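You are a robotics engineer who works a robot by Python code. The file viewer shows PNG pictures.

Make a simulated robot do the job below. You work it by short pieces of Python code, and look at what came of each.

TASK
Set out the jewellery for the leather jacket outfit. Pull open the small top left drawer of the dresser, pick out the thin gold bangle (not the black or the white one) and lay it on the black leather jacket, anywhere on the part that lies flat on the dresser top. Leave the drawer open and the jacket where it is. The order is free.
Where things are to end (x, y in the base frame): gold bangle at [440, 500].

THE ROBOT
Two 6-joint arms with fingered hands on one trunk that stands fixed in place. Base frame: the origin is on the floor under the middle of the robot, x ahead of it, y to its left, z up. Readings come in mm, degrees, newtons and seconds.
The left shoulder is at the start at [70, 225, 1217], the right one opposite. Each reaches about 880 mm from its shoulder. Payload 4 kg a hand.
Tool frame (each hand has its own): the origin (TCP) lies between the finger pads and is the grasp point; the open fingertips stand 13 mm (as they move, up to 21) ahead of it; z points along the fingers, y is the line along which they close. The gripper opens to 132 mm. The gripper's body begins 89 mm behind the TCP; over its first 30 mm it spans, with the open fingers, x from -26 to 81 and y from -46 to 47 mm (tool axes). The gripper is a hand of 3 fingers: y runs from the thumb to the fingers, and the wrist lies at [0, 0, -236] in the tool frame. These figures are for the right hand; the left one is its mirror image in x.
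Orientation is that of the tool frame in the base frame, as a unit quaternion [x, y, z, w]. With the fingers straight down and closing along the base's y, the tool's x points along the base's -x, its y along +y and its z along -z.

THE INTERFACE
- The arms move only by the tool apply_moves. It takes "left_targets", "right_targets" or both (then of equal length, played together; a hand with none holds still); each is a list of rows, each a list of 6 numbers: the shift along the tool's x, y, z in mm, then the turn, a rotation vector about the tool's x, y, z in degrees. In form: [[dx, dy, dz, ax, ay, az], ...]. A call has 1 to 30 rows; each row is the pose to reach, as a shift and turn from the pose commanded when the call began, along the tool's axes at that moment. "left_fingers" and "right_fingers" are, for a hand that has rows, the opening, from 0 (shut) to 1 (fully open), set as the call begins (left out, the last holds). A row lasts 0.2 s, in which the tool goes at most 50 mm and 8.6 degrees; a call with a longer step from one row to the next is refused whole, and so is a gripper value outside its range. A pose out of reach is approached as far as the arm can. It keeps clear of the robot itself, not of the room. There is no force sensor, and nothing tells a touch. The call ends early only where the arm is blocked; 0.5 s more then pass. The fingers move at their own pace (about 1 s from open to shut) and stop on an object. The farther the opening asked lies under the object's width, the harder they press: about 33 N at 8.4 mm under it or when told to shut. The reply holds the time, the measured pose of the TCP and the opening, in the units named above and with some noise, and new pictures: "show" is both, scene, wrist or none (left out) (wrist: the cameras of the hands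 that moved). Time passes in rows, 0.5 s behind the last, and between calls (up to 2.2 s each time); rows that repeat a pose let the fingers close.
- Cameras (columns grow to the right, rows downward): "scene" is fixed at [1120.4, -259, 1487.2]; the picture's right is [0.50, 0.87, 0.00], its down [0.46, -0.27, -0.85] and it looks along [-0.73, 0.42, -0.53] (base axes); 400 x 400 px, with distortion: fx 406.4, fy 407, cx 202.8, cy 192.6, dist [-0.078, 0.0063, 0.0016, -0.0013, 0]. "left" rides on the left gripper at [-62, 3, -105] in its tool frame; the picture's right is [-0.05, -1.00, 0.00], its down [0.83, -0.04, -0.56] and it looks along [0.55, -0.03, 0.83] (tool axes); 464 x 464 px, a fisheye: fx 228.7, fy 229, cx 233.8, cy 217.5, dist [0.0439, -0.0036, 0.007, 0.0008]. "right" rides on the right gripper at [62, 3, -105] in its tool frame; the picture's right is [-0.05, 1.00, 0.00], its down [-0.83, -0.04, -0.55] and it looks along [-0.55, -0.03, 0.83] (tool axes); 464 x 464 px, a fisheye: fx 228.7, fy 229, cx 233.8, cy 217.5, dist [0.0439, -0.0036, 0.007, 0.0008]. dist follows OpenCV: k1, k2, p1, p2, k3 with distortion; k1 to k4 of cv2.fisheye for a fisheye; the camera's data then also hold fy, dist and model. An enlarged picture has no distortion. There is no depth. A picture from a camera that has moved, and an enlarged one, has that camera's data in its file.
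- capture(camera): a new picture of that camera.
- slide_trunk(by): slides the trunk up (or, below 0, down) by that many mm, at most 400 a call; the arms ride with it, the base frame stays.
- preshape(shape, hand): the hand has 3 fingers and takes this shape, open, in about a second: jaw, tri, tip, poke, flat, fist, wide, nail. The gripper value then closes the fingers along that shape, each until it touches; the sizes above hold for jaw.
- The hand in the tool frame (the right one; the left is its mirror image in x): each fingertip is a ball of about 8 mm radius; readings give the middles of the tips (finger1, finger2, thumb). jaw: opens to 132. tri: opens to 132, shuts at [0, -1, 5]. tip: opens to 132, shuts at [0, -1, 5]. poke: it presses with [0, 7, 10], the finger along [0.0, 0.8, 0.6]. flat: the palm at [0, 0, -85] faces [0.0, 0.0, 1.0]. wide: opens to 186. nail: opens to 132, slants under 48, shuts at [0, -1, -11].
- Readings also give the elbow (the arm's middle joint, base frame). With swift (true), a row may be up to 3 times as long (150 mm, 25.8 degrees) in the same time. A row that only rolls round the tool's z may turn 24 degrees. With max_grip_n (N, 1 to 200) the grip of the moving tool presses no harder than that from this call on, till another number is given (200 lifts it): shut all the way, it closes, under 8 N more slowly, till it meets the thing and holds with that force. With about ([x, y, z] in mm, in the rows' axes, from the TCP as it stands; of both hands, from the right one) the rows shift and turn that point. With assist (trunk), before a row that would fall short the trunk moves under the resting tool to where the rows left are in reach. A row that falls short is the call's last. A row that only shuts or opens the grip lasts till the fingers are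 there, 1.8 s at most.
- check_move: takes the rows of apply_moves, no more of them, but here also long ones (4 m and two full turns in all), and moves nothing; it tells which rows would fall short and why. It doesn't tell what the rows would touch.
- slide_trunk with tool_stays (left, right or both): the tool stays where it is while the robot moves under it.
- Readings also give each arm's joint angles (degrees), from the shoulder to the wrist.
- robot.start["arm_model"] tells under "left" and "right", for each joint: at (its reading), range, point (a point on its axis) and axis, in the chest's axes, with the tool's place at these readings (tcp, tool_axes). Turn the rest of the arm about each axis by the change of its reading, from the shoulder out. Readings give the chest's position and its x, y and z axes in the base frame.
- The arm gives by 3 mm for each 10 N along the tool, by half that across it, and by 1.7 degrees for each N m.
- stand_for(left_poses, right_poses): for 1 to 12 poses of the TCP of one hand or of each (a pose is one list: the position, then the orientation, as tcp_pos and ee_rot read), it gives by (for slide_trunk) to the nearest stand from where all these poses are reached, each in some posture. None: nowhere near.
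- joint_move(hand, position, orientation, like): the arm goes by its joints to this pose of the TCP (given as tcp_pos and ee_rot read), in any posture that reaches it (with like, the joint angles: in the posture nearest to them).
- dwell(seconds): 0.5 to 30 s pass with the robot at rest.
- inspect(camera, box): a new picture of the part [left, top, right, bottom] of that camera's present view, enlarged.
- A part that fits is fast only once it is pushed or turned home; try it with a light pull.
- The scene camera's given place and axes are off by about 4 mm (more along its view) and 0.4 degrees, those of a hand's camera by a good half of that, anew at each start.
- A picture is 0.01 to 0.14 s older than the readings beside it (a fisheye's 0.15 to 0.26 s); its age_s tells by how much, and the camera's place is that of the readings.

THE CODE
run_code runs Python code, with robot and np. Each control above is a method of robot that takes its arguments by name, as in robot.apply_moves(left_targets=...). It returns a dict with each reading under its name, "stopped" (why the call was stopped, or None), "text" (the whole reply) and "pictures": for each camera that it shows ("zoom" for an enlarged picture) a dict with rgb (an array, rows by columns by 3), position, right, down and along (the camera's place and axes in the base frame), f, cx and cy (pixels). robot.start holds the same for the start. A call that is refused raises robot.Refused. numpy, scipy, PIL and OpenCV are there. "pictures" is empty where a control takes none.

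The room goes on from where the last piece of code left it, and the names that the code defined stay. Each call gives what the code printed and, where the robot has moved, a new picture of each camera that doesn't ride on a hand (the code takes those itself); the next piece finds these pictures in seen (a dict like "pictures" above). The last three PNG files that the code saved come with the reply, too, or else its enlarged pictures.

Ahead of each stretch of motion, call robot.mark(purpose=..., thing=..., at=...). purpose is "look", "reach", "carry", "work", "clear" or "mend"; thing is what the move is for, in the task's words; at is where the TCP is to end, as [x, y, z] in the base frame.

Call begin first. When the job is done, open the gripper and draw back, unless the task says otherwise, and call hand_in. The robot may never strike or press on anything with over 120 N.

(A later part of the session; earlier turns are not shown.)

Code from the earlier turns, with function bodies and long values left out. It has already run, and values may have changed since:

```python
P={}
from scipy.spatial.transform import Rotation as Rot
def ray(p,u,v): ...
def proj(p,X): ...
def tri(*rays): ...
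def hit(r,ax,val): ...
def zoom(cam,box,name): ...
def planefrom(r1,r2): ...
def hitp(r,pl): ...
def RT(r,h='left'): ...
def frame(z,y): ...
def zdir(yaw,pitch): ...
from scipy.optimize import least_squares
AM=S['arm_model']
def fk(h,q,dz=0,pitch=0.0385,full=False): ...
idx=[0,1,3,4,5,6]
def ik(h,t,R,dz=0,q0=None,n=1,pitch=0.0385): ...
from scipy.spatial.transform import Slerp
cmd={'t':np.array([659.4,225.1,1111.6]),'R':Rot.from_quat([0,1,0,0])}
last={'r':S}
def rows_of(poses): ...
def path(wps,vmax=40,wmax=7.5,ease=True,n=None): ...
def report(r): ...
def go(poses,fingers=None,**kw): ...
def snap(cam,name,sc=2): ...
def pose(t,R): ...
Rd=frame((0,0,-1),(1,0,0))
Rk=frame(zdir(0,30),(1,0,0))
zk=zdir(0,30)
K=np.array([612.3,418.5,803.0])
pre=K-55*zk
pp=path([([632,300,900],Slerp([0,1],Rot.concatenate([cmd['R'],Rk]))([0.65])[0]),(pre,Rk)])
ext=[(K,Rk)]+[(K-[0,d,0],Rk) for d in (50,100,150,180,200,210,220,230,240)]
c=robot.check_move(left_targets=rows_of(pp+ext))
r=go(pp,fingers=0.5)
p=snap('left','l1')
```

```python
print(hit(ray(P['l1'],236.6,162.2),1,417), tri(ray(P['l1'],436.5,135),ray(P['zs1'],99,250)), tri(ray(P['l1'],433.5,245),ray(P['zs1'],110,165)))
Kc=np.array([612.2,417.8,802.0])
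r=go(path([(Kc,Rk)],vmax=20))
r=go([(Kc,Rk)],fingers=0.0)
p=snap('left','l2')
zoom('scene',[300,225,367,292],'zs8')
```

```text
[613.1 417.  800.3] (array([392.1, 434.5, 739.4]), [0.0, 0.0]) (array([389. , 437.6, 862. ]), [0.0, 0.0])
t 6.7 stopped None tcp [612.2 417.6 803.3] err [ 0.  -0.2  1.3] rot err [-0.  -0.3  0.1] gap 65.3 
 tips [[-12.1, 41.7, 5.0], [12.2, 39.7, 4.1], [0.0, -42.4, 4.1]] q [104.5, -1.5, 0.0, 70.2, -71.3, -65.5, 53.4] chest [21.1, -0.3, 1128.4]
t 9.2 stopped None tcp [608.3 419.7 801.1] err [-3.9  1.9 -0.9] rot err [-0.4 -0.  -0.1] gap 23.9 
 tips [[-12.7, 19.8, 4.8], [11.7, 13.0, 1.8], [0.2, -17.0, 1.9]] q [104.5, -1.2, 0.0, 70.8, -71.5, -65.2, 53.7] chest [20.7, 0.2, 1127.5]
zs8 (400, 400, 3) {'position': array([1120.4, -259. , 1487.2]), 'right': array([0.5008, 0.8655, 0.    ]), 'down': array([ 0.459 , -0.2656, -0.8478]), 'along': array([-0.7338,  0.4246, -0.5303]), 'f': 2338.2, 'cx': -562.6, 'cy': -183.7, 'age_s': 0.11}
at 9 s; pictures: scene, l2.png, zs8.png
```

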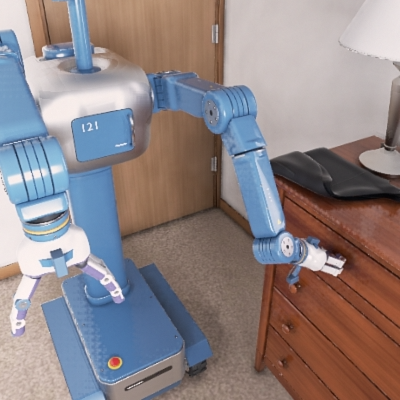

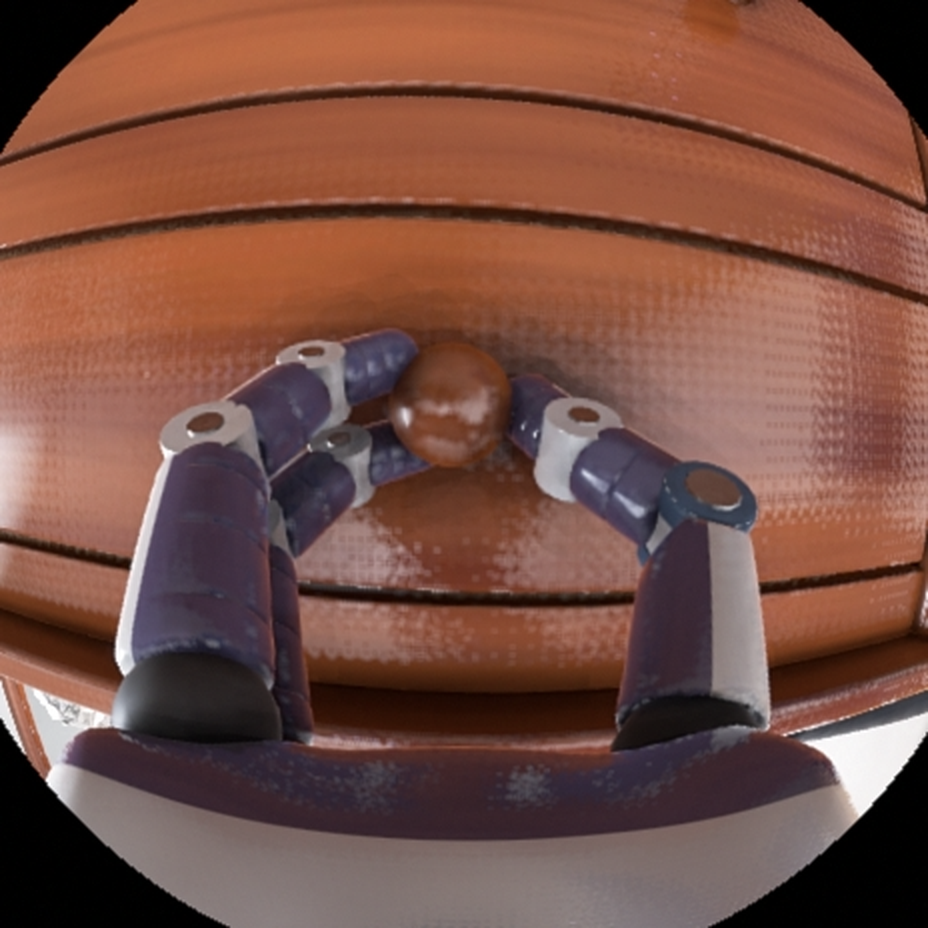

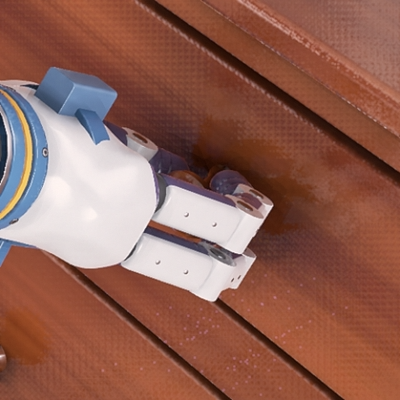

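```python
end=np.array([609.5,Kc[1]-210,801.5])
robot.mark(purpose='work',thing='small top left drawer',at=[float(x) for x in end])
N=14
u=(1-np.cos(np.pi*(np.arange(N)+1)/N))/2
pl_=[(np.array([Kc[0]+(end[0]-Kc[0])*min(1,(i+1)/3),Kc[1]-210*x,801.5]),Rk) for i,x in enumerate(u)]
r=go(pl_)
p=snap('left','l3')
snap('scene','s3')
zoom('scene',[200,190,360,350],'zs9')
```

```text
t 12.3 stopped None tcp [607.4 210.7 801.8] err [-2.1  2.9  0.3] rot err [ 0.1 -0.1 -0.1] gap 22.7 
 tips [[-12.7, 19.8, 4.8], [11.7, 13.0, 1.8], [0.3, -15.8, 3.6]] q [98.1, -24.2, 0.0, 53.7, -50.8, -80.9, 50.2] chest [21.1, 0.1, 1127.6]
zs9 (400, 400, 3) {'position': array([1120.4, -259. , 1487.2]), 'right': array([0.5008, 0.8655, 0.    ]), 'down': array([ 0.459 , -0.2656, -0.8478]), 'along': array([-0.7338,  0.4246, -0.5303]), 'f': 991.4, 'cx': 6.8, 'cy': 7.2, 'age_s': 0.091}
at 12 s; pictures: scene, l3.png, s3.png, zs9.png
```

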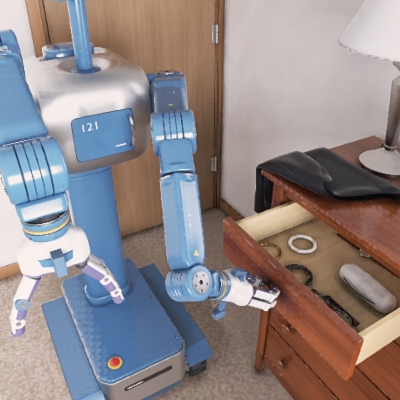

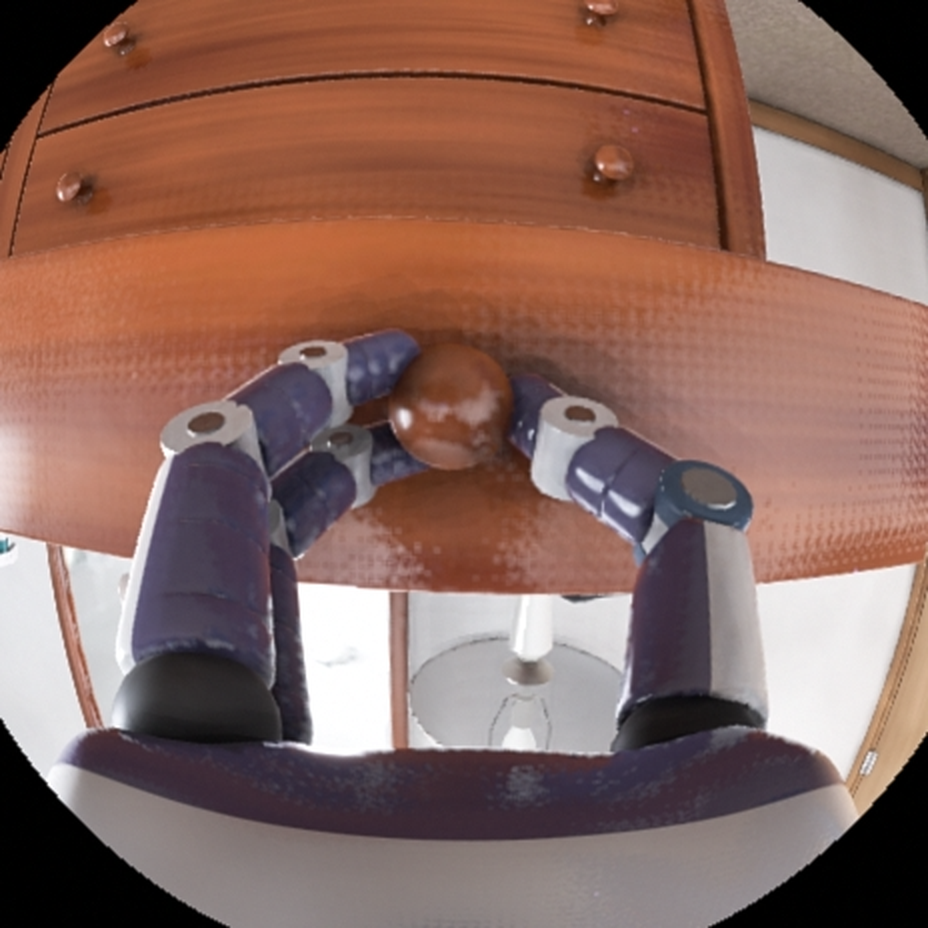

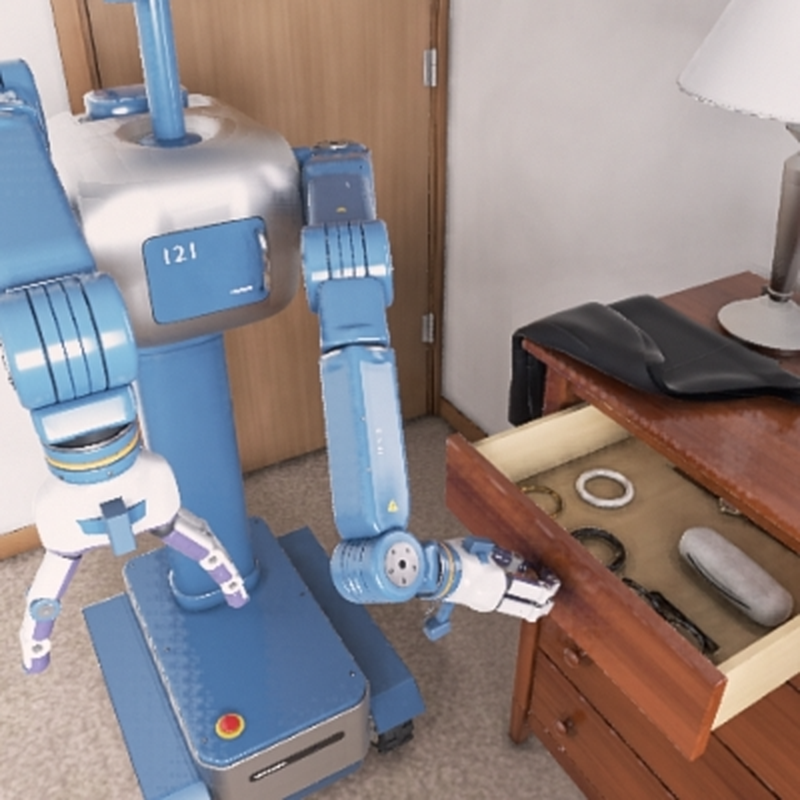

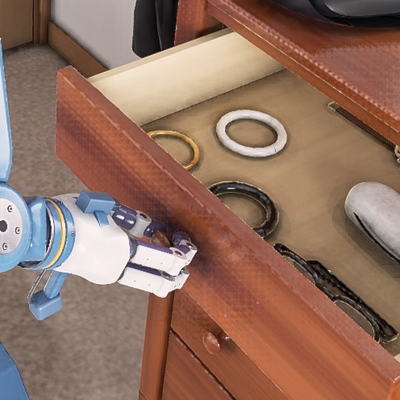

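```python
zoom('scene',[245,215,312,282],'zs10')
zoom('scene',[215,195,315,295],'zs11')
zoom('scene',[250,125,400,225],'zs12')
for z in (740,750,760,770,780):
    print(z,'gold',hit(ray(P['zs9'],166,151),2,z),hit(ray(P['zs9'],198,156),2,z),'white',hit(ray(P['zs9'],251,133),2,z),'black',hit(ray(P['zs9'],238,208),2,z),'wall foot',hit(ray(P['zs9'],145,124),2,z),hit(ray(P['zs9'],283,69),2,z))
```

```text
zs10 (400, 400, 3) {'position': array([1120.4, -259. , 1487.2]), 'right': array([0.5008, 0.8655, 0.    ]), 'down': array([ 0.459 , -0.2656, -0.8478]), 'along': array([-0.7338,  0.4246, -0.5303]), 'f': 2389.3, 'cx': -248.4, 'cy': -130.7, 'age_s': 0.091}
zs11 (400, 400, 3) {'position': array([1120.4, -259. , 1487.2]), 'right': array([0.5008, 0.8655, 0.    ]), 'down': array([ 0.459 , -0.2656, -0.8478]), 'along': array([-0.7338,  0.4246, -0.5303]), 'f': 1605.2, 'cx': -48.5, 'cy': -8.7, 'age_s': 0.091}
zs12 (400, 400, 3) {'position': array([1120.4, -259. , 1487.2]), 'right': array([0.5008, 0.8655, 0.    ]), 'down': array([ 0.459 , -0.2656, -0.8478]), 'along': array([-0.7338,  0.4246, -0.5303]), 'f': 1051.4, 'cx': -122.5, 'cy': 247.0, 'age_s': 0.091}
740 gold [449.2 341.6 740. ] [474.6 367.9 740. ] white [473.6 448.6 740. ] black [562.6 350.5 740. ] wall foot [397.2 350.4 740. ] [395.6 572.8 740. ]
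750 gold [458.2 333.5 750. ] [483.2 359.5 750. ] white [482.2 439.1 750. ] black [570.1 342.3 750. ] wall foot [406.9 342.2 750. ] [405.3 561.7 750. ]
760 gold [467.2 325.5 760. ] [491.9 351.1 760. ] white [490.9 429.7 760. ] black [577.6 334.2 760. ] wall foot [416.6 334.1 760. ] [415.  550.5 760. ]
770 gold [476.2 317.4 770. ] [500.5 342.7 770. ] white [499.5 420.2 770. ] black [585. 326. 770.] wall foot [426.3 325.9 770. ] [424.7 539.4 770. ]
780 gold [485.2 309.4 780. ] [509.2 334.3 780. ] white [508.2 410.7 780. ] black [592.5 317.9 780. ] wall foot [435.9 317.8 780. ] [434.4 528.3 780. ]
at 12 s; pictures: zs10.png, zs11.png, zs12.png
```

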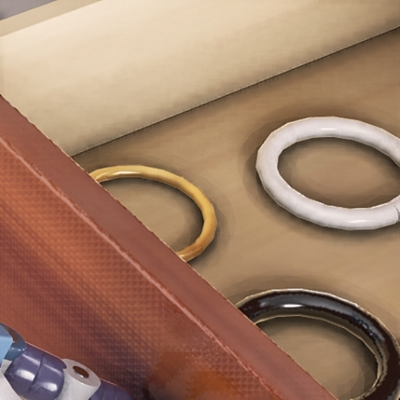

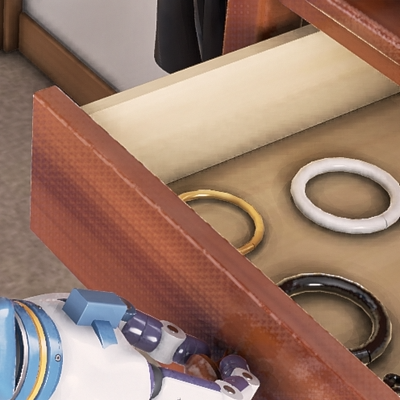

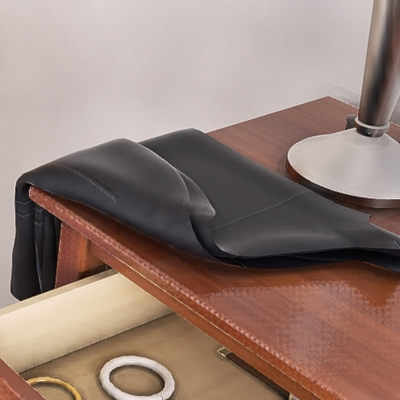

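```python
print('front top corners',[hit(ray(P['zs11'],*q),2,861) for q in [(33,95),(54,86)]],'side top',[hit(ray(P['zs11'],*q),0,405) for q in [(88,114),(318,32)]])
def down(phi,lean=0):
    a=np.radians(phi);return frame((0,0,-1),(np.cos(a),np.sin(a),0))
Rp=down(30)
hover=np.array([489,322,900.])
def Ry(p,phi=0): return Rot.from_euler('z',phi,degrees=True)*frame(zdir(0,p),(1,0,0))
wps=[([609.5,194,812],Ry(39)),([603,180,862],Ry(54,3)),([560,222,912],Ry(73,15)),(hover,Rp)]
pp=path(wps,vmax=36)
q=last['r']['left_joint angles']
for t,R in pp:
    e,q=ik('left',t,R,-90,q,1)[0]
    tips=[t+R.apply(f) for f in ([-12,36,5],[12,36,5],[0,-36,4])]
    print(t.round(0),e,q,'tip ymax',round(max(x[1] for x in tips)+8),'zmin',round(min(x[2] for x in tips)-8))
print(robot.check_move(left_targets=rows_of(pp+[(np.array([489,347,750.]),Rp)]))['text'])
```

```text
front top corners [array([394. , 224.1, 861. ]), array([392.3, 241.9, 861. ])] side top [array([405. , 262.1, 838.3]), array([405. , 465.4, 837.7])]
[610. 203. 804.] 9.6 [ 98. -23.   0.  50. -48. -81.  46.] tip ymax 221 zmin 783
[609. 194. 812.] 11.1 [104. -23.   0.  55. -41. -75.  44.] tip ymax 213 zmin 792
[607. 184. 836.] 9.6 [112. -23.   0.  62. -32. -70.  40.] tip ymax 206 zmin 816
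[603. 180. 863.] 3.5 [121. -23.   0.  70. -24. -64.  36.] tip ymax 203 zmin 844
[592. 188. 886.] 0.0 [127. -21.   0.  77. -17. -60.  33.] tip ymax 213 zmin 868
[576. 205. 905.] 0.0 [134. -17.   0.  85. -12. -56.  30.] tip ymax 233 zmin 888
[558. 225. 912.] 0.0 [138. -11.   0.  91.  -9. -52.  29.] tip ymax 255 zmin 896
[539. 249. 912.] 0.0 [142.  -4.   0.  98. -10. -47.  30.] tip ymax 281 zmin 897
[517. 279. 909.] 0.0 [146.   6.   0. 105. -17. -42.  34.] tip ymax 313 zmin 895
[499. 307. 904.] 0.0 [149.  18.   0. 109. -26. -40.  39.] tip ymax 343 zmin 891
[489. 322. 900.] 0.0 [150.  24.   0. 111. -33. -40.  43.] tip ymax 358 zmin 887
left hand would fall short: row 3, 4, 5, 6, 7, 8, 9, 10, 11, 12 (row 3: the arm would meet the robot's body; short by 27.0 mm and 9.0 degrees; another posture of the arm reaches the last pose; with assist the robot looks for a place from which the rows are in reach)
left fingertips at the last pose, as now bent (base frame): [[513.0, 347.0, 745.0], [495.0, 364.0, 749.0], [476.0, 339.0, 747.0]]
at 12 s; pictures: scene
```

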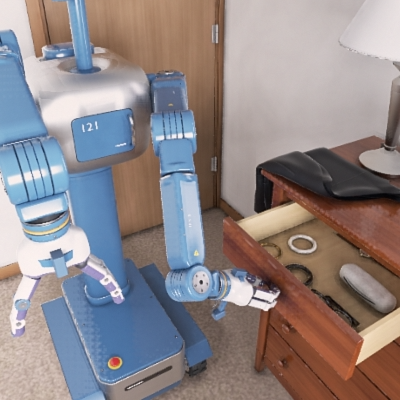

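```python
for wps in [[([609.5,200,810],Ry(37.5)),([609,196,834],Ry(52,0)),([600,198,875],Ry(66,6)),([560,236,912],Ry(79,16)),(hover,Rp)]]:
    pp=path(wps,vmax=36)
    q=last['r']['left_joint angles']
    for t,R in pp:
        e,q=ik('left',t,R,-90,q,1)[0]
        tips=[t+R.apply(f) for f in ([-12,36,5],[12,36,5],[0,-36,4])]
        print(t.round(0),e,q,'tip ymax',round(max(x[1] for x in tips)+8),'zmin',round(min(x[2] for x in tips)-8))
    print(robot.check_move(left_targets=rows_of(pp+[(np.array([489,347,750.]),Rp)]))['text'])
```

```text
[610. 204. 805.] 9.1 [ 98. -23.   0.  51. -47. -81.  47.] tip ymax 222 zmin 784
[609. 199. 813.] 8.0 [105. -23.   0.  58. -41. -73.  44.] tip ymax 218 zmin 793
[609. 196. 826.] 1.7 [113. -23.   0.  67. -34. -65.  41.] tip ymax 217 zmin 807
[608. 196. 844.] 0.0 [119. -21.   0.  72. -26. -59.  36.] tip ymax 218 zmin 825
[603. 197. 868.] 0.0 [125. -18.   0.  76. -18. -57.  31.] tip ymax 221 zmin 850
[591. 205. 890.] 0.0 [131. -14.   0.  82. -12. -54.  27.] tip ymax 231 zmin 874
[568. 228. 910.] 0.0 [138.  -8.   0.  90.  -8. -51.  25.] tip ymax 257 zmin 895
[545. 252. 912.] 0.0 [142.  -1.   0.  98. -10. -46.  27.] tip ymax 284 zmin 897
[521. 281. 910.] 0.0 [146.   8.   0. 104. -17. -42.  32.] tip ymax 315 zmin 896
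[500. 308. 904.] 0.0 [149.  18.   0. 109. -26. -40.  39.] tip ymax 343 zmin 891
[489. 322. 900.] 0.0 [150.  24.   0. 111. -33. -40.  43.] tip ymax 358 zmin 887
left hand would fall short: row 2, 3, 4, 5, 6, 7, 8, 9, 10, 11, 12 (row 2: the arm would meet the robot's body; short by 4.0 mm and 3.0 degrees; another posture of the arm reaches the last pose; with assist the robot looks for a place from which the rows are in reach)
left fingertips at the last pose, as now bent (base frame): [[513.0, 347.0, 745.0], [495.0, 364.0, 749.0], [476.0, 339.0, 747.0]]
at 12 s; pictures: scene
```

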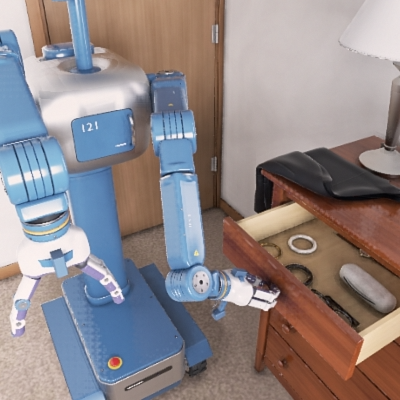

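```python
first=[(np.array([610.5,205,803.]),Ry(38)),(np.array([611,202,810.]),Ry(46.2)),(np.array([611,200,828.]),Ry(54.4))]
sv=dict(cmd);cmd['t'],cmd['R']=first[-1]
rest=path([([604,202,872],Ry(67,4)),([562,238,912],Ry(80,15)),(hover,Rp)],vmax=36,ease=False)
cmd.update(sv)
pp=first+rest
q=last['r']['left_joint angles']
for t,R in pp:
    e,q=ik('left',t,R,-90,q,1)[0]
    tips=[t+R.apply(f) for f in ([-12,36,5],[12,36,5],[0,-36,4])]
    print(t.round(0),e,q,'tip ymax',round(max(x[1] for x in tips)+8),'zmin',round(min(x[2] for x in tips)-8))
print(robot.check_move(left_targets=rows_of(pp+[(np.array([489,347,750.]),Rp)]))['text'])
```

```text
[610. 205. 803.] 4.2 [103. -23.   0.  57. -44. -74.  46.] tip ymax 224 zmin 782
[611. 202. 810.] 0.0 [110. -23.   0.  65. -37. -65.  43.] tip ymax 222 zmin 790
[611. 200. 828.] 0.0 [117. -21.   0.  71. -29. -59.  37.] tip ymax 221 zmin 809
[609. 201. 852.] 0.0 [122. -19.   0.  75. -22. -56.  32.] tip ymax 223 zmin 834
[604. 202. 872.] 0.0 [127. -16.   0.  78. -16. -54.  27.] tip ymax 226 zmin 855
[591. 211. 893.] 0.0 [132. -13.   0.  83. -11. -53.  25.] tip ymax 237 zmin 877
[572. 229. 909.] 0.0 [138.  -8.   0.  90.  -9. -50.  24.] tip ymax 257 zmin 894
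[553. 247. 912.] 0.0 [141.  -2.   0.  96.  -9. -47.  25.] tip ymax 278 zmin 897
[533. 269. 911.] 0.0 [144.   4.   0. 101. -13. -44.  28.] tip ymax 301 zmin 897
[512. 294. 908.] 0.0 [147.  13.   0. 107. -21. -41.  34.] tip ymax 328 zmin 894
[489. 322. 900.] 0.0 [150.  24.   0. 111. -33. -40.  43.] tip ymax 358 zmin 887
left hand would fall short: row 2, 3, 4, 5, 6, 7, 8, 9, 10, 11, 12 (row 2: the arm would meet the robot's body; short by 8.0 mm and 9.0 degrees; another posture of the arm reaches the last pose; with assist the robot looks for a place from which the rows are in reach)
left fingertips at the last pose, as now bent (base frame): [[513.0, 347.0, 745.0], [495.0, 364.0, 749.0], [476.0, 339.0, 747.0]]
at 12 s; pictures: scene
```

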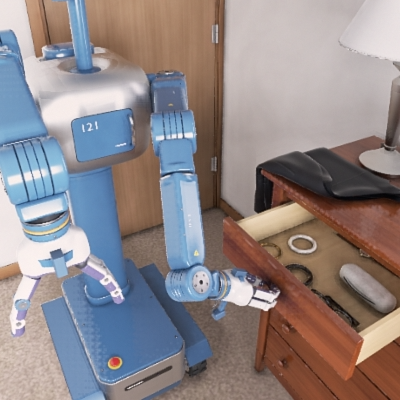

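```python
qn=np.array(last['r']['left_joint angles']);tn,Rn=RT(last['r'])
a,b=fk('left',qn,-90);print(a,tn,np.degrees((b*Rn.inv()).as_rotvec()))
a2,b2=fk('left',qn,-90,pitch=0.0385-0.002);
def fkc(q):
    t,R=fk('left',q,-90);return t+(tn-a),R
for j2 in (-22,-20,-18,-16,-13,-10):
    s=[]
    q1=qn.copy();q1[1]=j2;ps=[fkc(q1)]
    for j1 in (102,106,110,115,120,125,130,135,140):
        q2=q1.copy();q2[0]=j1;q2[3]=qn[3]+(j1-98)*0.95;ps.append(fkc(q2))
    print(j2,robot.check_move(left_targets=rows_of(ps))['text'].split('\n')[0][:150])
```

```text
[606.99675557 210.40315198 800.7996762 ] [607.4 210.7 801.8] [-0.12419891 -0.0151009   0.0912951 ]
-22 left hand would fall short: row 5, 6, 7, 8, 9, 10 (row 5: the arm would meet the robot's body; short by 26.0 mm and 1.0 degrees; the last pose is in r
-20 left hand would fall short: row 7, 8, 9, 10 (row 7: the arm would meet the robot's body; short by 14.0 mm and 1.0 degrees; the last pose is in reach w
-18 left hand would fall short: row 9, 10 (row 9: the arm would meet the robot's body; short by 14.0 mm and 1.0 degrees; the last pose is in reach with th
-16 every row is in reach
-13 every row is in reach
-10 every row is in reach
at 12 s; pictures: scene
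```

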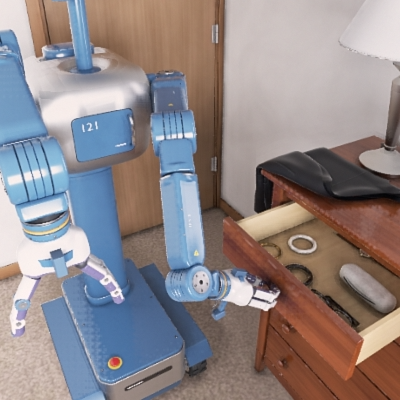

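```python
def ikc(t,R,q): 
    rg=AM['left']['range'];old=list(rg[1]);rg[1]=[-26,147]
    o=ik_raw(t-(tn-a),R,q);rg[1]=old;return o
def ik_raw(t,R,q):
    rg=np.array(AM['left']['range'])[idx]
    def f(x):
        qq=np.zeros(7);qq[idx]=x;aa,bb=fk('left',qq,-90);return np.r_[aa-t,200*(bb*R.inv()).as_rotvec()]
    s=least_squares(f,np.clip(np.array(q)[idx],rg[:,0]+.01,rg[:,1]-.01),bounds=(rg[:,0],rg[:,1]));qq=np.zeros(7);qq[idx]=s.x
    return round(float(np.linalg.norm(s.fun)),1),qq.round(1)
first=[(np.array([611.5,204,803.]),Ry(36.5,4.5)),(np.array([613,200,809.]),Ry(43.5,8.5)),(np.array([615,198,824.]),Ry(51.5,11))]
sv=dict(cmd);cmd['t'],cmd['R']=first[-1]
rest=path([([610,200,870],Ry(67,14)),([566,238,912],Ry(80,21)),(hover,Rp)],vmax=36,ease=False)
cmd.update(sv)
pp=first+rest
q=qn
for t,R in pp:
    e,q=ikc(t,R,q)
    tips=[t+R.apply(f) for f in ([-12,34,5],[12,34,5],[0,-34,4])]
    print(t.round(0),e,q,'margin',round(108+5*(q[1]+22)-q[0],1),'tip ymax',round(max(x[1] for x in tips)+8),'zmin',round(min(x[2] for x in tips)-8))
print(robot.check_move(left_targets=rows_of(pp+[(np.array([489,347,750.]),Rp)]))['text'])
```

```text
[612. 204. 803.] 0.0 [ 99.1 -22.6   0.   50.6 -43.9 -80.4  47.4] margin 5.9 tip ymax 226 zmin 782
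[613. 200. 809.] 0.0 [102.6 -21.1   0.   51.8 -36.6 -77.6  45.8] margin 9.9 tip ymax 225 zmin 789
[615. 198. 824.] 0.0 [108.8 -19.3   0.   57.2 -28.9 -72.1  43.1] margin 12.7 tip ymax 225 zmin 805
[614. 198. 844.] 0.0 [115.5 -17.7   0.   63.7 -22.6 -66.8  39.7] margin 14.0 tip ymax 226 zmin 826
[611. 200. 864.] 0.0 [121.4 -15.5   0.   69.5 -16.6 -62.4  35.6] margin 19.1 tip ymax 228 zmin 846
[602. 206. 886.] 0.0 [127.8 -12.5   0.   76.4 -11.3 -58.4  32.5] margin 27.7 tip ymax 236 zmin 870
[578. 227. 908.] 0.0 [135.6  -7.5   0.   86.6  -8.3 -53.2  29.8] margin 44.9 tip ymax 259 zmin 893
[556. 248. 912.] 0.0 [140.2  -1.7   0.   94.5  -8.9 -48.3  29.5] margin 69.3 tip ymax 281 zmin 897
[534. 270. 911.] 0.0 [143.6   4.6   0.  100.9 -13.  -44.2  31.7] margin 97.4 tip ymax 304 zmin 897
[512. 295. 908.] 0.0 [146.8  13.1   0.  106.6 -20.8 -41.2  36.1] margin 136.7 tip ymax 330 zmin 894
[489. 322. 900.] 0.0 [150.   24.3   0.  111.4 -33.2 -40.1  43.5] margin 189.5 tip ymax 357 zmin 887
every row is in reach
left fingertips at the last pose, as now bent (base frame): [[513.0, 347.0, 745.0], [495.0, 364.0, 749.0], [476.0, 339.0, 747.0]]
at 12 s; pictures: scene
```

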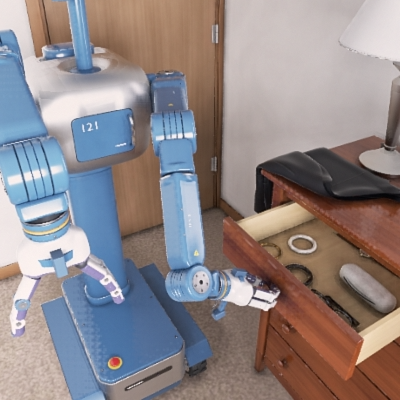

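```python
first=[(np.array([611.5,202.5,803.]),Ry(36.5,4.5)),(np.array([613,196,809.]),Ry(43.5,8.5)),(np.array([615,192,824.]),Ry(51.5,11))]
sv=dict(cmd);cmd['t'],cmd['R']=first[-1]
rest=path([([610,193,872],Ry(67,14)),([566,234,914],Ry(80,21)),(hover,Rp)],vmax=36,ease=False)
cmd.update(sv)
pp=first+rest
c=robot.check_move(left_targets=rows_of(pp))['text'];print(c)
if 'every row is in reach' in c:
    robot.mark(purpose='clear',thing='knob of the small top left drawer',at=[615.,192.,824.])
    r=go([(cmd['t'],cmd['R'])],fingers=0.42)
    if r['left_finger_gap']>48:
        robot.mark(purpose='reach',thing='thin gold bangle',at=[489.,347.,760.])
        r=go(pp)
        p=snap('left','l4');snap('scene','s4')
```

```text
every row is in reach
left fingertips at the last pose, as now bent (base frame): [[512.0, 322.0, 895.0], [494.0, 339.0, 899.0], [475.0, 314.0, 897.0]]
t 13.8 stopped None tcp [610.8 205.2 802.3] err [ 1.3 -2.6  0.8] rot err [ 0.1 -0.4 -0. ] gap 56.1 
 tips [[-11.7, 37.0, 4.8], [12.9, 34.4, 4.7], [-0.3, -37.9, 4.2]] q [97.9, -24.5, 0.0, 52.8, -50.7, -81.6, 50.0] chest [20.5, -0.7, 1127.7]
t 16.5 stopped None tcp [487.2 320.6 901.5] err [-1.8 -1.4  1.5] rot err [-0.8 -0.5 -0.1] gap 56.0 
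 tips [[-11.7, 37.0, 4.8], [11.9, 35.9, 5.1], [-0.3, -37.9, 4.2]] q [150.9, 25.2, 0.0, 112.2, -33.6, -39.7, 43.4] chest [20.3, 0.8, 1127.6]
at 16 s; pictures: scene, l4.png, s4.png
```

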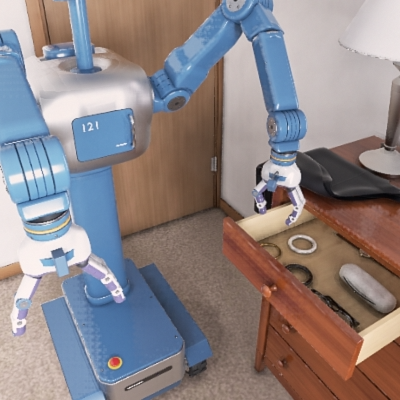

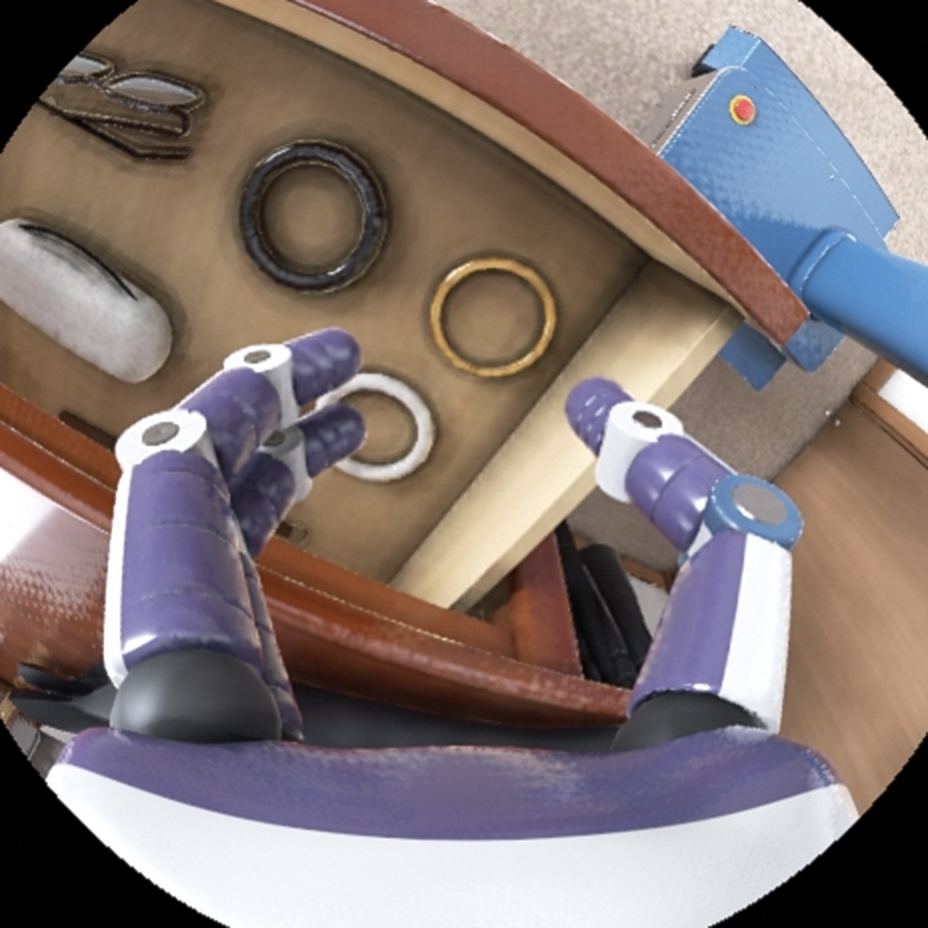

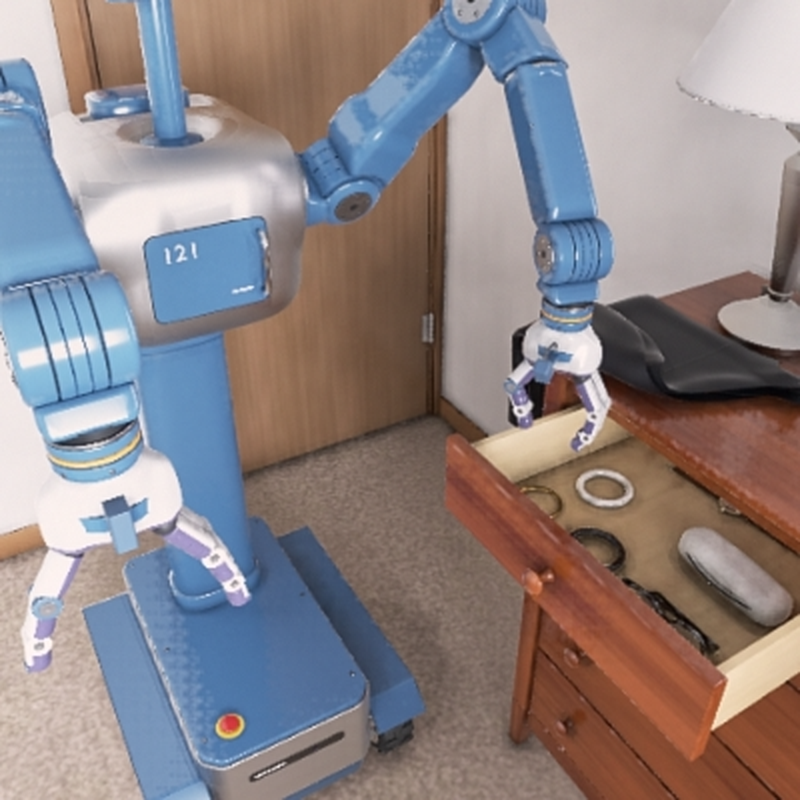

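```python
r=robot.capture(camera='left');P['l4']=r['pictures']['left'];print({k:v for k,v in r.items() if k not in('pictures','text')})
zoom('left',[202,114,290,202],'zl5')
zoom('scene',[245,215,312,282],'zs13')
zoom('left',[140,170,240,270],'zl6')
```

```text
{'stopped': None, 'taken': ''}
zl5 (464, 464, 3) {'position': array([ 521.8,  268.9, 1005.4]), 'right': array([-8.402e-01, -5.422e-01, -3.000e-04]), 'down': array([-0.4563,  0.7067,  0.5407]), 'along': array([-0.293 ,  0.4544, -0.8412]), 'f': 1098.5, 'cx': 167.2, 'cy': 538.1, 'age_s': 0.198}
zs13 (400, 400, 3) {'position': array([1120.4, -259. , 1487.2]), 'right': array([0.5008, 0.8655, 0.    ]), 'down': array([ 0.459 , -0.2656, -0.8478]), 'along': array([-0.7338,  0.4246, -0.5303]), 'f': 2389.3, 'cx': -248.4, 'cy': -130.7, 'age_s': 0.111}
zl6 (464, 464, 3) {'position': array([ 521.8,  268.9, 1005.4]), 'right': array([-8.402e-01, -5.422e-01, -3.000e-04]), 'down': array([-0.4563,  0.7067,  0.5407]), 'along': array([-0.293 ,  0.4544, -0.8412]), 'f': 995.1, 'cx': 436.3, 'cy': 219.7, 'age_s': 0.198}
at 16 s; pictures: zl5.png, zs13.png, zl6.png
```

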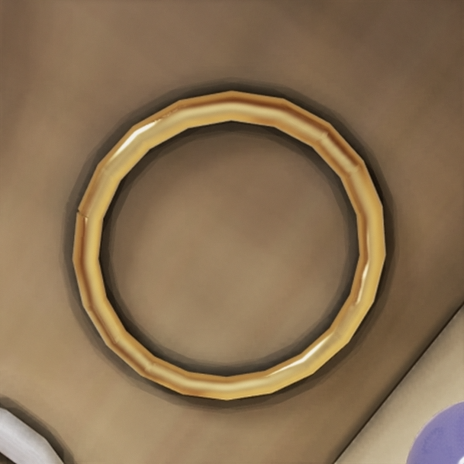

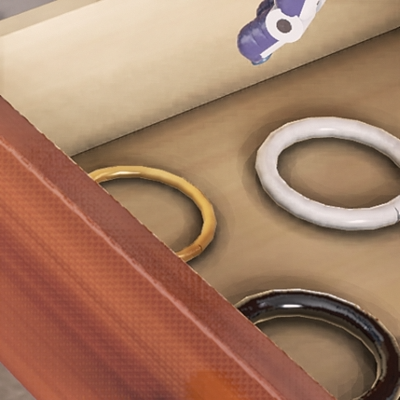

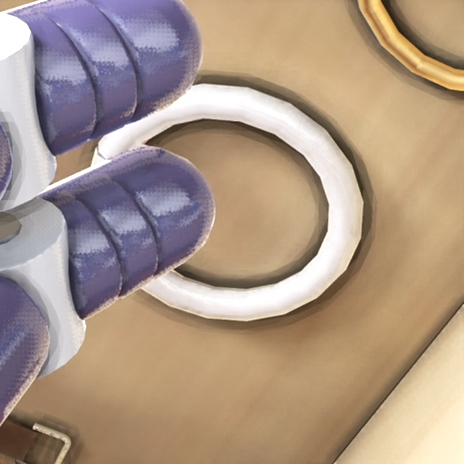

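```python
def circ_fit(obs,x0):
    def f(x):
        out=[]
        for n,pts in obs:
            for q in pts:
                o,d=ray(P[n],*q);X=o+d*(x[2]-o[2])/d[2];out.append(np.hypot(X[0]-x[0],X[1]-x[1])-x[3])
        return out
    s=least_squares(f,x0);return s.x.round(1),np.round(s.fun,1)
gl=[(232,106),(135,143),(90,215),(88,270),(128,348),(225,387),(312,361),(371,268),(370,212),(322,136)]
gs=[(100,176),(135,172),(170,180),(195,195),(210,217),(205,242),(188,254)]
print(circ_fit([('zl5',gl),('zs13',gs)],[460,330,750,34]))
wl=[(225,102),(290,120),(335,165),(345,215),(320,272),(250,303),(185,295)]
ws=[(267,165),(285,137),(330,126),(380,138),(285,198),(330,218),(375,218)]
print(circ_fit([('zl6',wl),('zs13',ws)],[480,430,750,34]))
for z in (750,755):
    print(z,[hit(ray(P['zl5'],*q),2,z) for q in [(232,91),(232,121),(72,255),(101,255),(386,240),(358,240),(225,400),(225,375)]])
pl=planefrom(ray(P['zs13'],75,156),ray(P['zs13'],399,29))
print('wall foot',hitp(ray(P['zl5'],463,305),pl),hitp(ray(P['zl5'],335,463),pl),hitp(ray(P['l4'],388/2,585/2),pl),hitp(ray(P['l4'],652/2,258/2),pl))
print('front inner top',[hit(ray(P['l4'],u/2,v/2),2,840) for u,v in [(400,85),(600,208)]],[hit(ray(P['l4'],u/2,v/2),2,861) for u,v in [(400,52),(600,178),(783,345),(808,316)]])
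print('top edge',[hit(ray(P['l4'],u/2,v/2),2,912) for u,v in [(300,665),(450,712),(600,722),(50,485)]])
```

```text
(array([464.6, 330.5, 755.5,  33. ]), array([-0.1,  0.3,  0.6,  0.4,  0.3,  0.2,  0.5, -0.1, -0.1, -0.1,  0.3,
       -0.1, -0.6, -0.5, -0.1,  0. , -0.9]))
(array([489.6, 432.4, 758.2,  35.3]), array([-0.9,  0.3,  0.4, -0.6, -0.5, -0.1,  0.6,  0.1, -0.4,  0.3,  0.2,
        1. ,  0.5, -0.8]))
750 [array([484.1, 301.3, 750. ]), array([480.5, 306.5, 750. ]), array([495.1, 352.1, 750. ]), array([489.3, 348.3, 750. ]), array([434.8, 308.9, 750. ]), array([440.3, 312.4, 750. ]), array([443.2, 363.6, 750. ]), array([447.1, 357.9, 750. ])]
755 [array([484.8, 300.7, 755. ]), array([481.3, 305.8, 755. ]), array([495.6, 350.4, 755. ]), array([489.9, 346.8, 755. ]), array([436.5, 308.1, 755. ]), array([441.9, 311.6, 755. ]), array([444.7, 361.7, 755. ]), array([448.6, 356.1, 755. ])]
wall foot [409.9 310.9 752.2] [408.8 362.5 751. ] [405.5 580.5 747.7] [410.6 248.4 752.9]
front inner top [array([556.6, 255.9, 840. ]), array([476.5, 253.3, 840. ])] [array([557.5, 249. , 861. ]), array([487.9, 247.9, 861. ]), array([391.8, 246.5, 861. ]), array([391.6, 231.1, 861. ])]
top edge [array([486.1, 457.4, 912. ]), array([410.4, 457.2, 912. ]), array([331.9, 433.3, 912. ]), array([603.3, 418.3, 912. ])]
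at 16 s; pictures: none, as the robot has not moved
```

```python
r=robot.preshape(shape='nail',hand='left');last['r']=r;report(r);print(r['text'])
snap('left','l5')
zoom('scene',[235,150,335,250],'zs14')
```

```text
t 17.4 stopped None tcp [490.3 320.8 900.7] err [ 1.3 -1.2  0.7] rot err [-0.4 -0.4 -0.3] gap 131.7 
 tips [[-11.7, 73.0, 6.5], [11.8, 73.4, 5.9], [0.3, -74.5, 4.1]] q [150.6, 24.7, 0.0, 111.9, -33.5, -39.9, 43.5] chest [20.7, 0.4, 1126.9]
t: 17.4
left_tcp_pos: [490.3, 320.8, 900.7]
left_ee_rot: [0.502, 0.865, -0.001, 0.005]
left_finger_gap: 131.7
left_shape: nail
left_fingertips: [[-11.7, 73.0, 6.5], [11.8, 73.4, 5.9], [0.3, -74.5, 4.1]]
left_joint angles: [150.6, 24.7, 0.0, 111.9, -33.5, -39.9, 43.5]
left_elbow: [240.6, 360.8, 1367.8]
right_tcp_pos: [660.3, -225.1, 1023.1]
right_ee_rot: [0.0, 1.0, 0.0, -0.001]
right_finger_gap: 131.7
right_shape: jaw
right_fingertips: [[12.5, 74.8, 4.7], [-11.4, 74.7, 4.6], [-0.2, -75.3, 4.0]]
right_joint angles: [134.0, 0.0, 0.0, 60.1, 0.0, -72.9, -90.0]
right_elbow: [324.7, -224.4, 1327.2]
trunk travel left (down, up): [-660.0, 180.0]
chest position: [20.7, 0.4, 1126.9]
chest axes: [[0.9998, 0.0, -0.0192], [0.0, 1.0, -0.0003], [0.0192, 0.0003, 0.9998]]
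zs14 (400, 400, 3) {'position': array([1120.4, -259. , 1487.2]), 'right': array([0.5008, 0.8655, 0.    ]), 'down': array([ 0.459 , -0.2656, -0.8478]), 'along': array([-0.7338,  0.4246, -0.5303]), 'f': 1602.5, 'cx': -127.0, 'cy': 170.8, 'age_s': 0.115}
at 17 s; pictures: scene, l5.png, zs14.png
```

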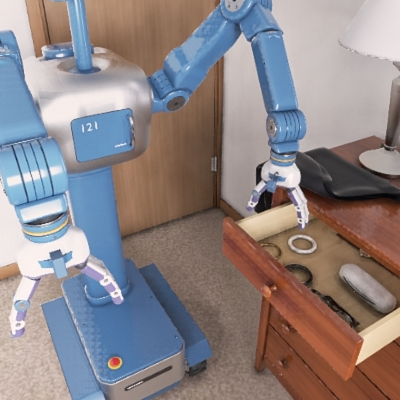

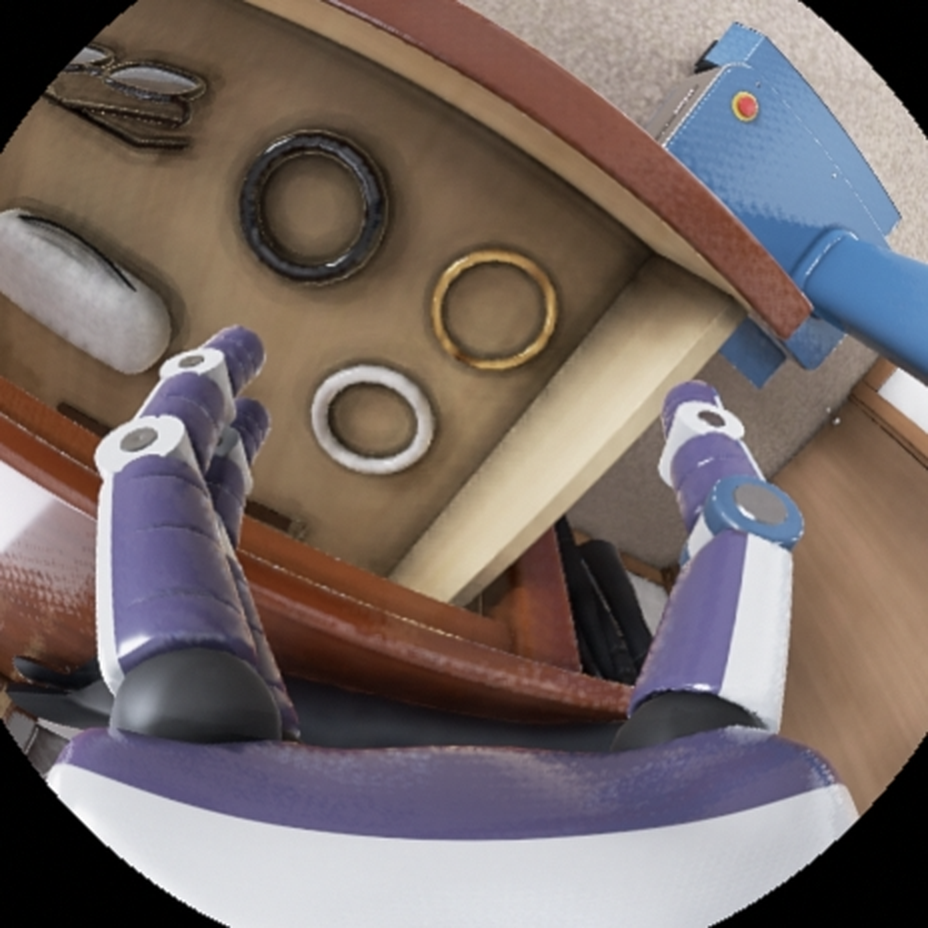

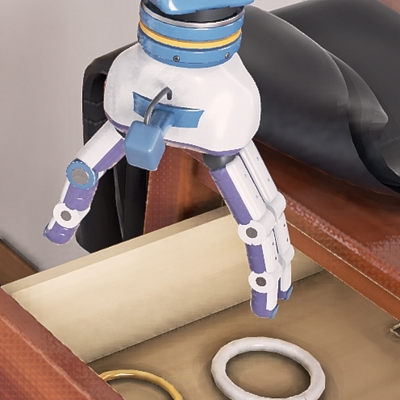

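```python
C=np.array([464.6,330.5]);ph=np.radians(30);e_r=np.array([np.cos(ph),np.sin(ph)])
G=C+33*e_r
tgt=np.array([G[0],G[1],786.])
N=7;u=(1-np.cos(np.pi*(np.arange(N)+1)/N))/2
t0=cmd['t'].copy()
pp=[(np.r_[t0[:2]+(tgt[:2]-t0[:2])*min(1,x*1.3),t0[2]+(tgt[2]-t0[2])*x],Rp) for x in u]
r=go(pp,fingers=20/132)
snap('left','l6')
zoom('left',[170,110,330,270],'zl7')
zoom('scene',[245,205,312,272],'zs15')
```

```text
t 19.3 stopped None tcp [493.6 348.2 788.6] err [0.4 1.2 2.6] rot err [-0.1  0.1 -0.3] gap 25.0 
 tips [[-12.5, 19.8, -12.0], [11.7, 19.5, -10.0], [0.3, -27.2, -12.4]] q [132.6, 27.9, 0.0, 106.1, -41.0, -28.1, 45.6] chest [20.7, 0.2, 1126.9]
zl7 (464, 464, 3) {'position': array([527.9, 295.8, 891.7]), 'right': array([-8.419e-01, -5.396e-01, -3.000e-04]), 'down': array([-0.4496,  0.7011,  0.5535]), 'along': array([-0.2985,  0.4662, -0.8328]), 'f': 592.9, 'cx': 181.2, 'cy': 316.6, 'age_s': 0.211}
zs15 (400, 400, 3) {'position': array([1120.4, -259. , 1487.2]), 'right': array([0.5008, 0.8655, 0.    ]), 'down': array([ 0.459 , -0.2656, -0.8478]), 'along': array([-0.7338,  0.4246, -0.5303]), 'f': 2392.4, 'cx': -248.7, 'cy': -72.0, 'age_s': 0.091}
at 19 s; pictures: scene, l6.png, zl7.png, zs15.png
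```

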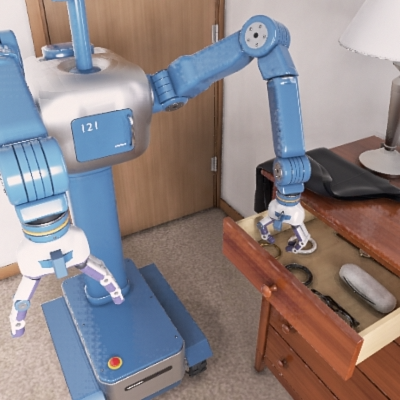

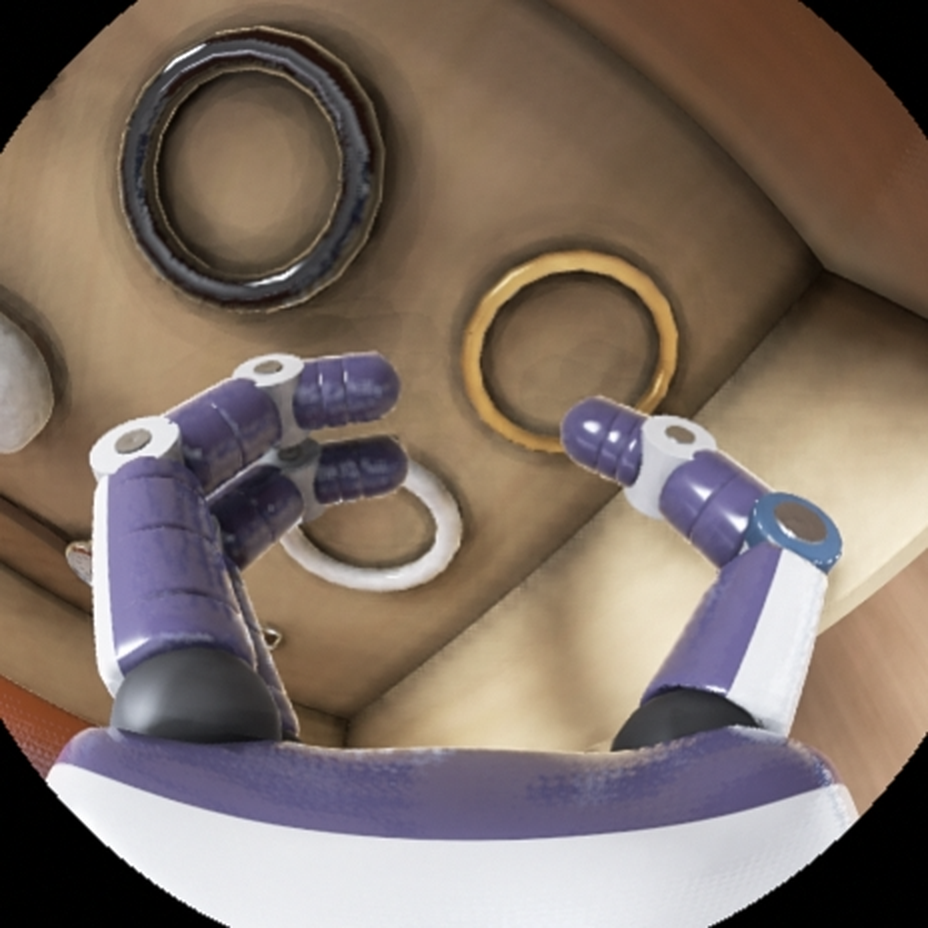

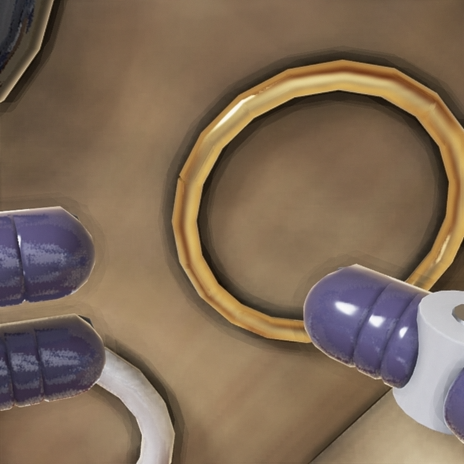

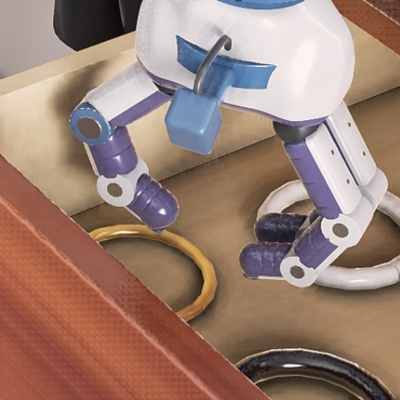

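```python
g7=[(340,75),(280,88),(222,128),(192,185),(189,235),(215,290),(262,325),(420,100),(455,160),(445,245)]
print(circ_fit([('zl5',gl),('zl7',g7)],[460,330,750,34]))
print(circ_fit([('zs13',gs),('zl7',g7)],[460,330,750,34]))
bl=[(u/2,v/2) for u,v in [(255,50),(170,75),(138,160),(165,250),(245,292),(325,255),(360,170),(335,85)]]
b4=[(u/2,v/2) for u,v in [(312,153),(265,178),(250,220),(272,265),(315,281),(358,260),(374,215),(357,170)]]
print('black',circ_fit([('l6',bl),('l4',b4)],[570,330,755,38]))
t,R=RT(last['r'])
for nm,a_,b_ in [('f1 dip',(134,184),(297,270)),('f1 pip',(65.5,219.5),(341,231)),('th dip',(340,217),(117,190)),('th pip',(400,260),(91,127))]:
    X,e=tri(ray(P['l6'],*a_),ray(P['zs15'],*b_));print(nm,X,e,R.inv().apply(X-t).round(1))
for f in last['r']['left_fingertips']:
    X=t+R.apply(f);print(X.round(1),proj(P['zl7'],X).round(),proj(P['zs15'],X).round())
snap('left','l7')
zoom('scene',[262,225,312,275],'zs16')
```

```text
(array([465. , 329.7, 755.1,  33.5]), array([-1.5, -0.8, -0.1,  0.1,  0.6,  0.8,  0.8, -0.4, -0.9, -1.4,  1.3,
        1.1,  1. , -0. , -0.7, -1.2, -0.1,  1.3,  0.2, -0.1]))
(array([466.9, 327.9, 758.3,  32.8]), array([ 0.2, -0. , -0.3, -0.2,  0.4,  0.4, -0.5,  0.2,  0.1,  0.3, -0.2,
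       -0.4, -0.5,  0.9,  0.3, -0.5, -0.1]))
black (array([576.3, 325.9, 778.4,  31.9]), array([-0.1,  2. , -0.9, -2. , -1.7, -1.4, -0.2,  1.1, -1.2, -1.2,  1.2,
        1.8,  1.9,  0.8, -0.2, -0. ]))
f1 dip [542.6 350.6 807.9] [0.5, 0.5] [-22.2  43.7 -19.4]
f1 pip [556.7 358.1 836.7] [0.5, 0.5] [-22.8  59.6 -48.2]
th dip [459.1 315.1 809.8] [1.1, 1.1] [-11.6 -46.4 -21.1]
th pip [448.5 306.3 841.4] [0.5, 0.5] [-14.1 -60.  -52.7]
[517.  347.2 800.6] [ 75. 262.] [251. 252.]
[504.7 368.1 798.6] [ 84. 364.] [269. 226.]
[469.8 335.  801. ] [329. 335.] [163. 202.]
zs16 (400, 400, 3) {'position': array([1120.4, -259. , 1487.2]), 'right': array([0.5008, 0.8655, 0.    ]), 'down': array([ 0.459 , -0.2656, -0.8478]), 'along': array([-0.7338,  0.4246, -0.5303]), 'f': 3194.0, 'cx': -466.8, 'cy': -253.3, 'age_s': 0.091}
at 19 s; pictures: l7.png, zs16.png
```

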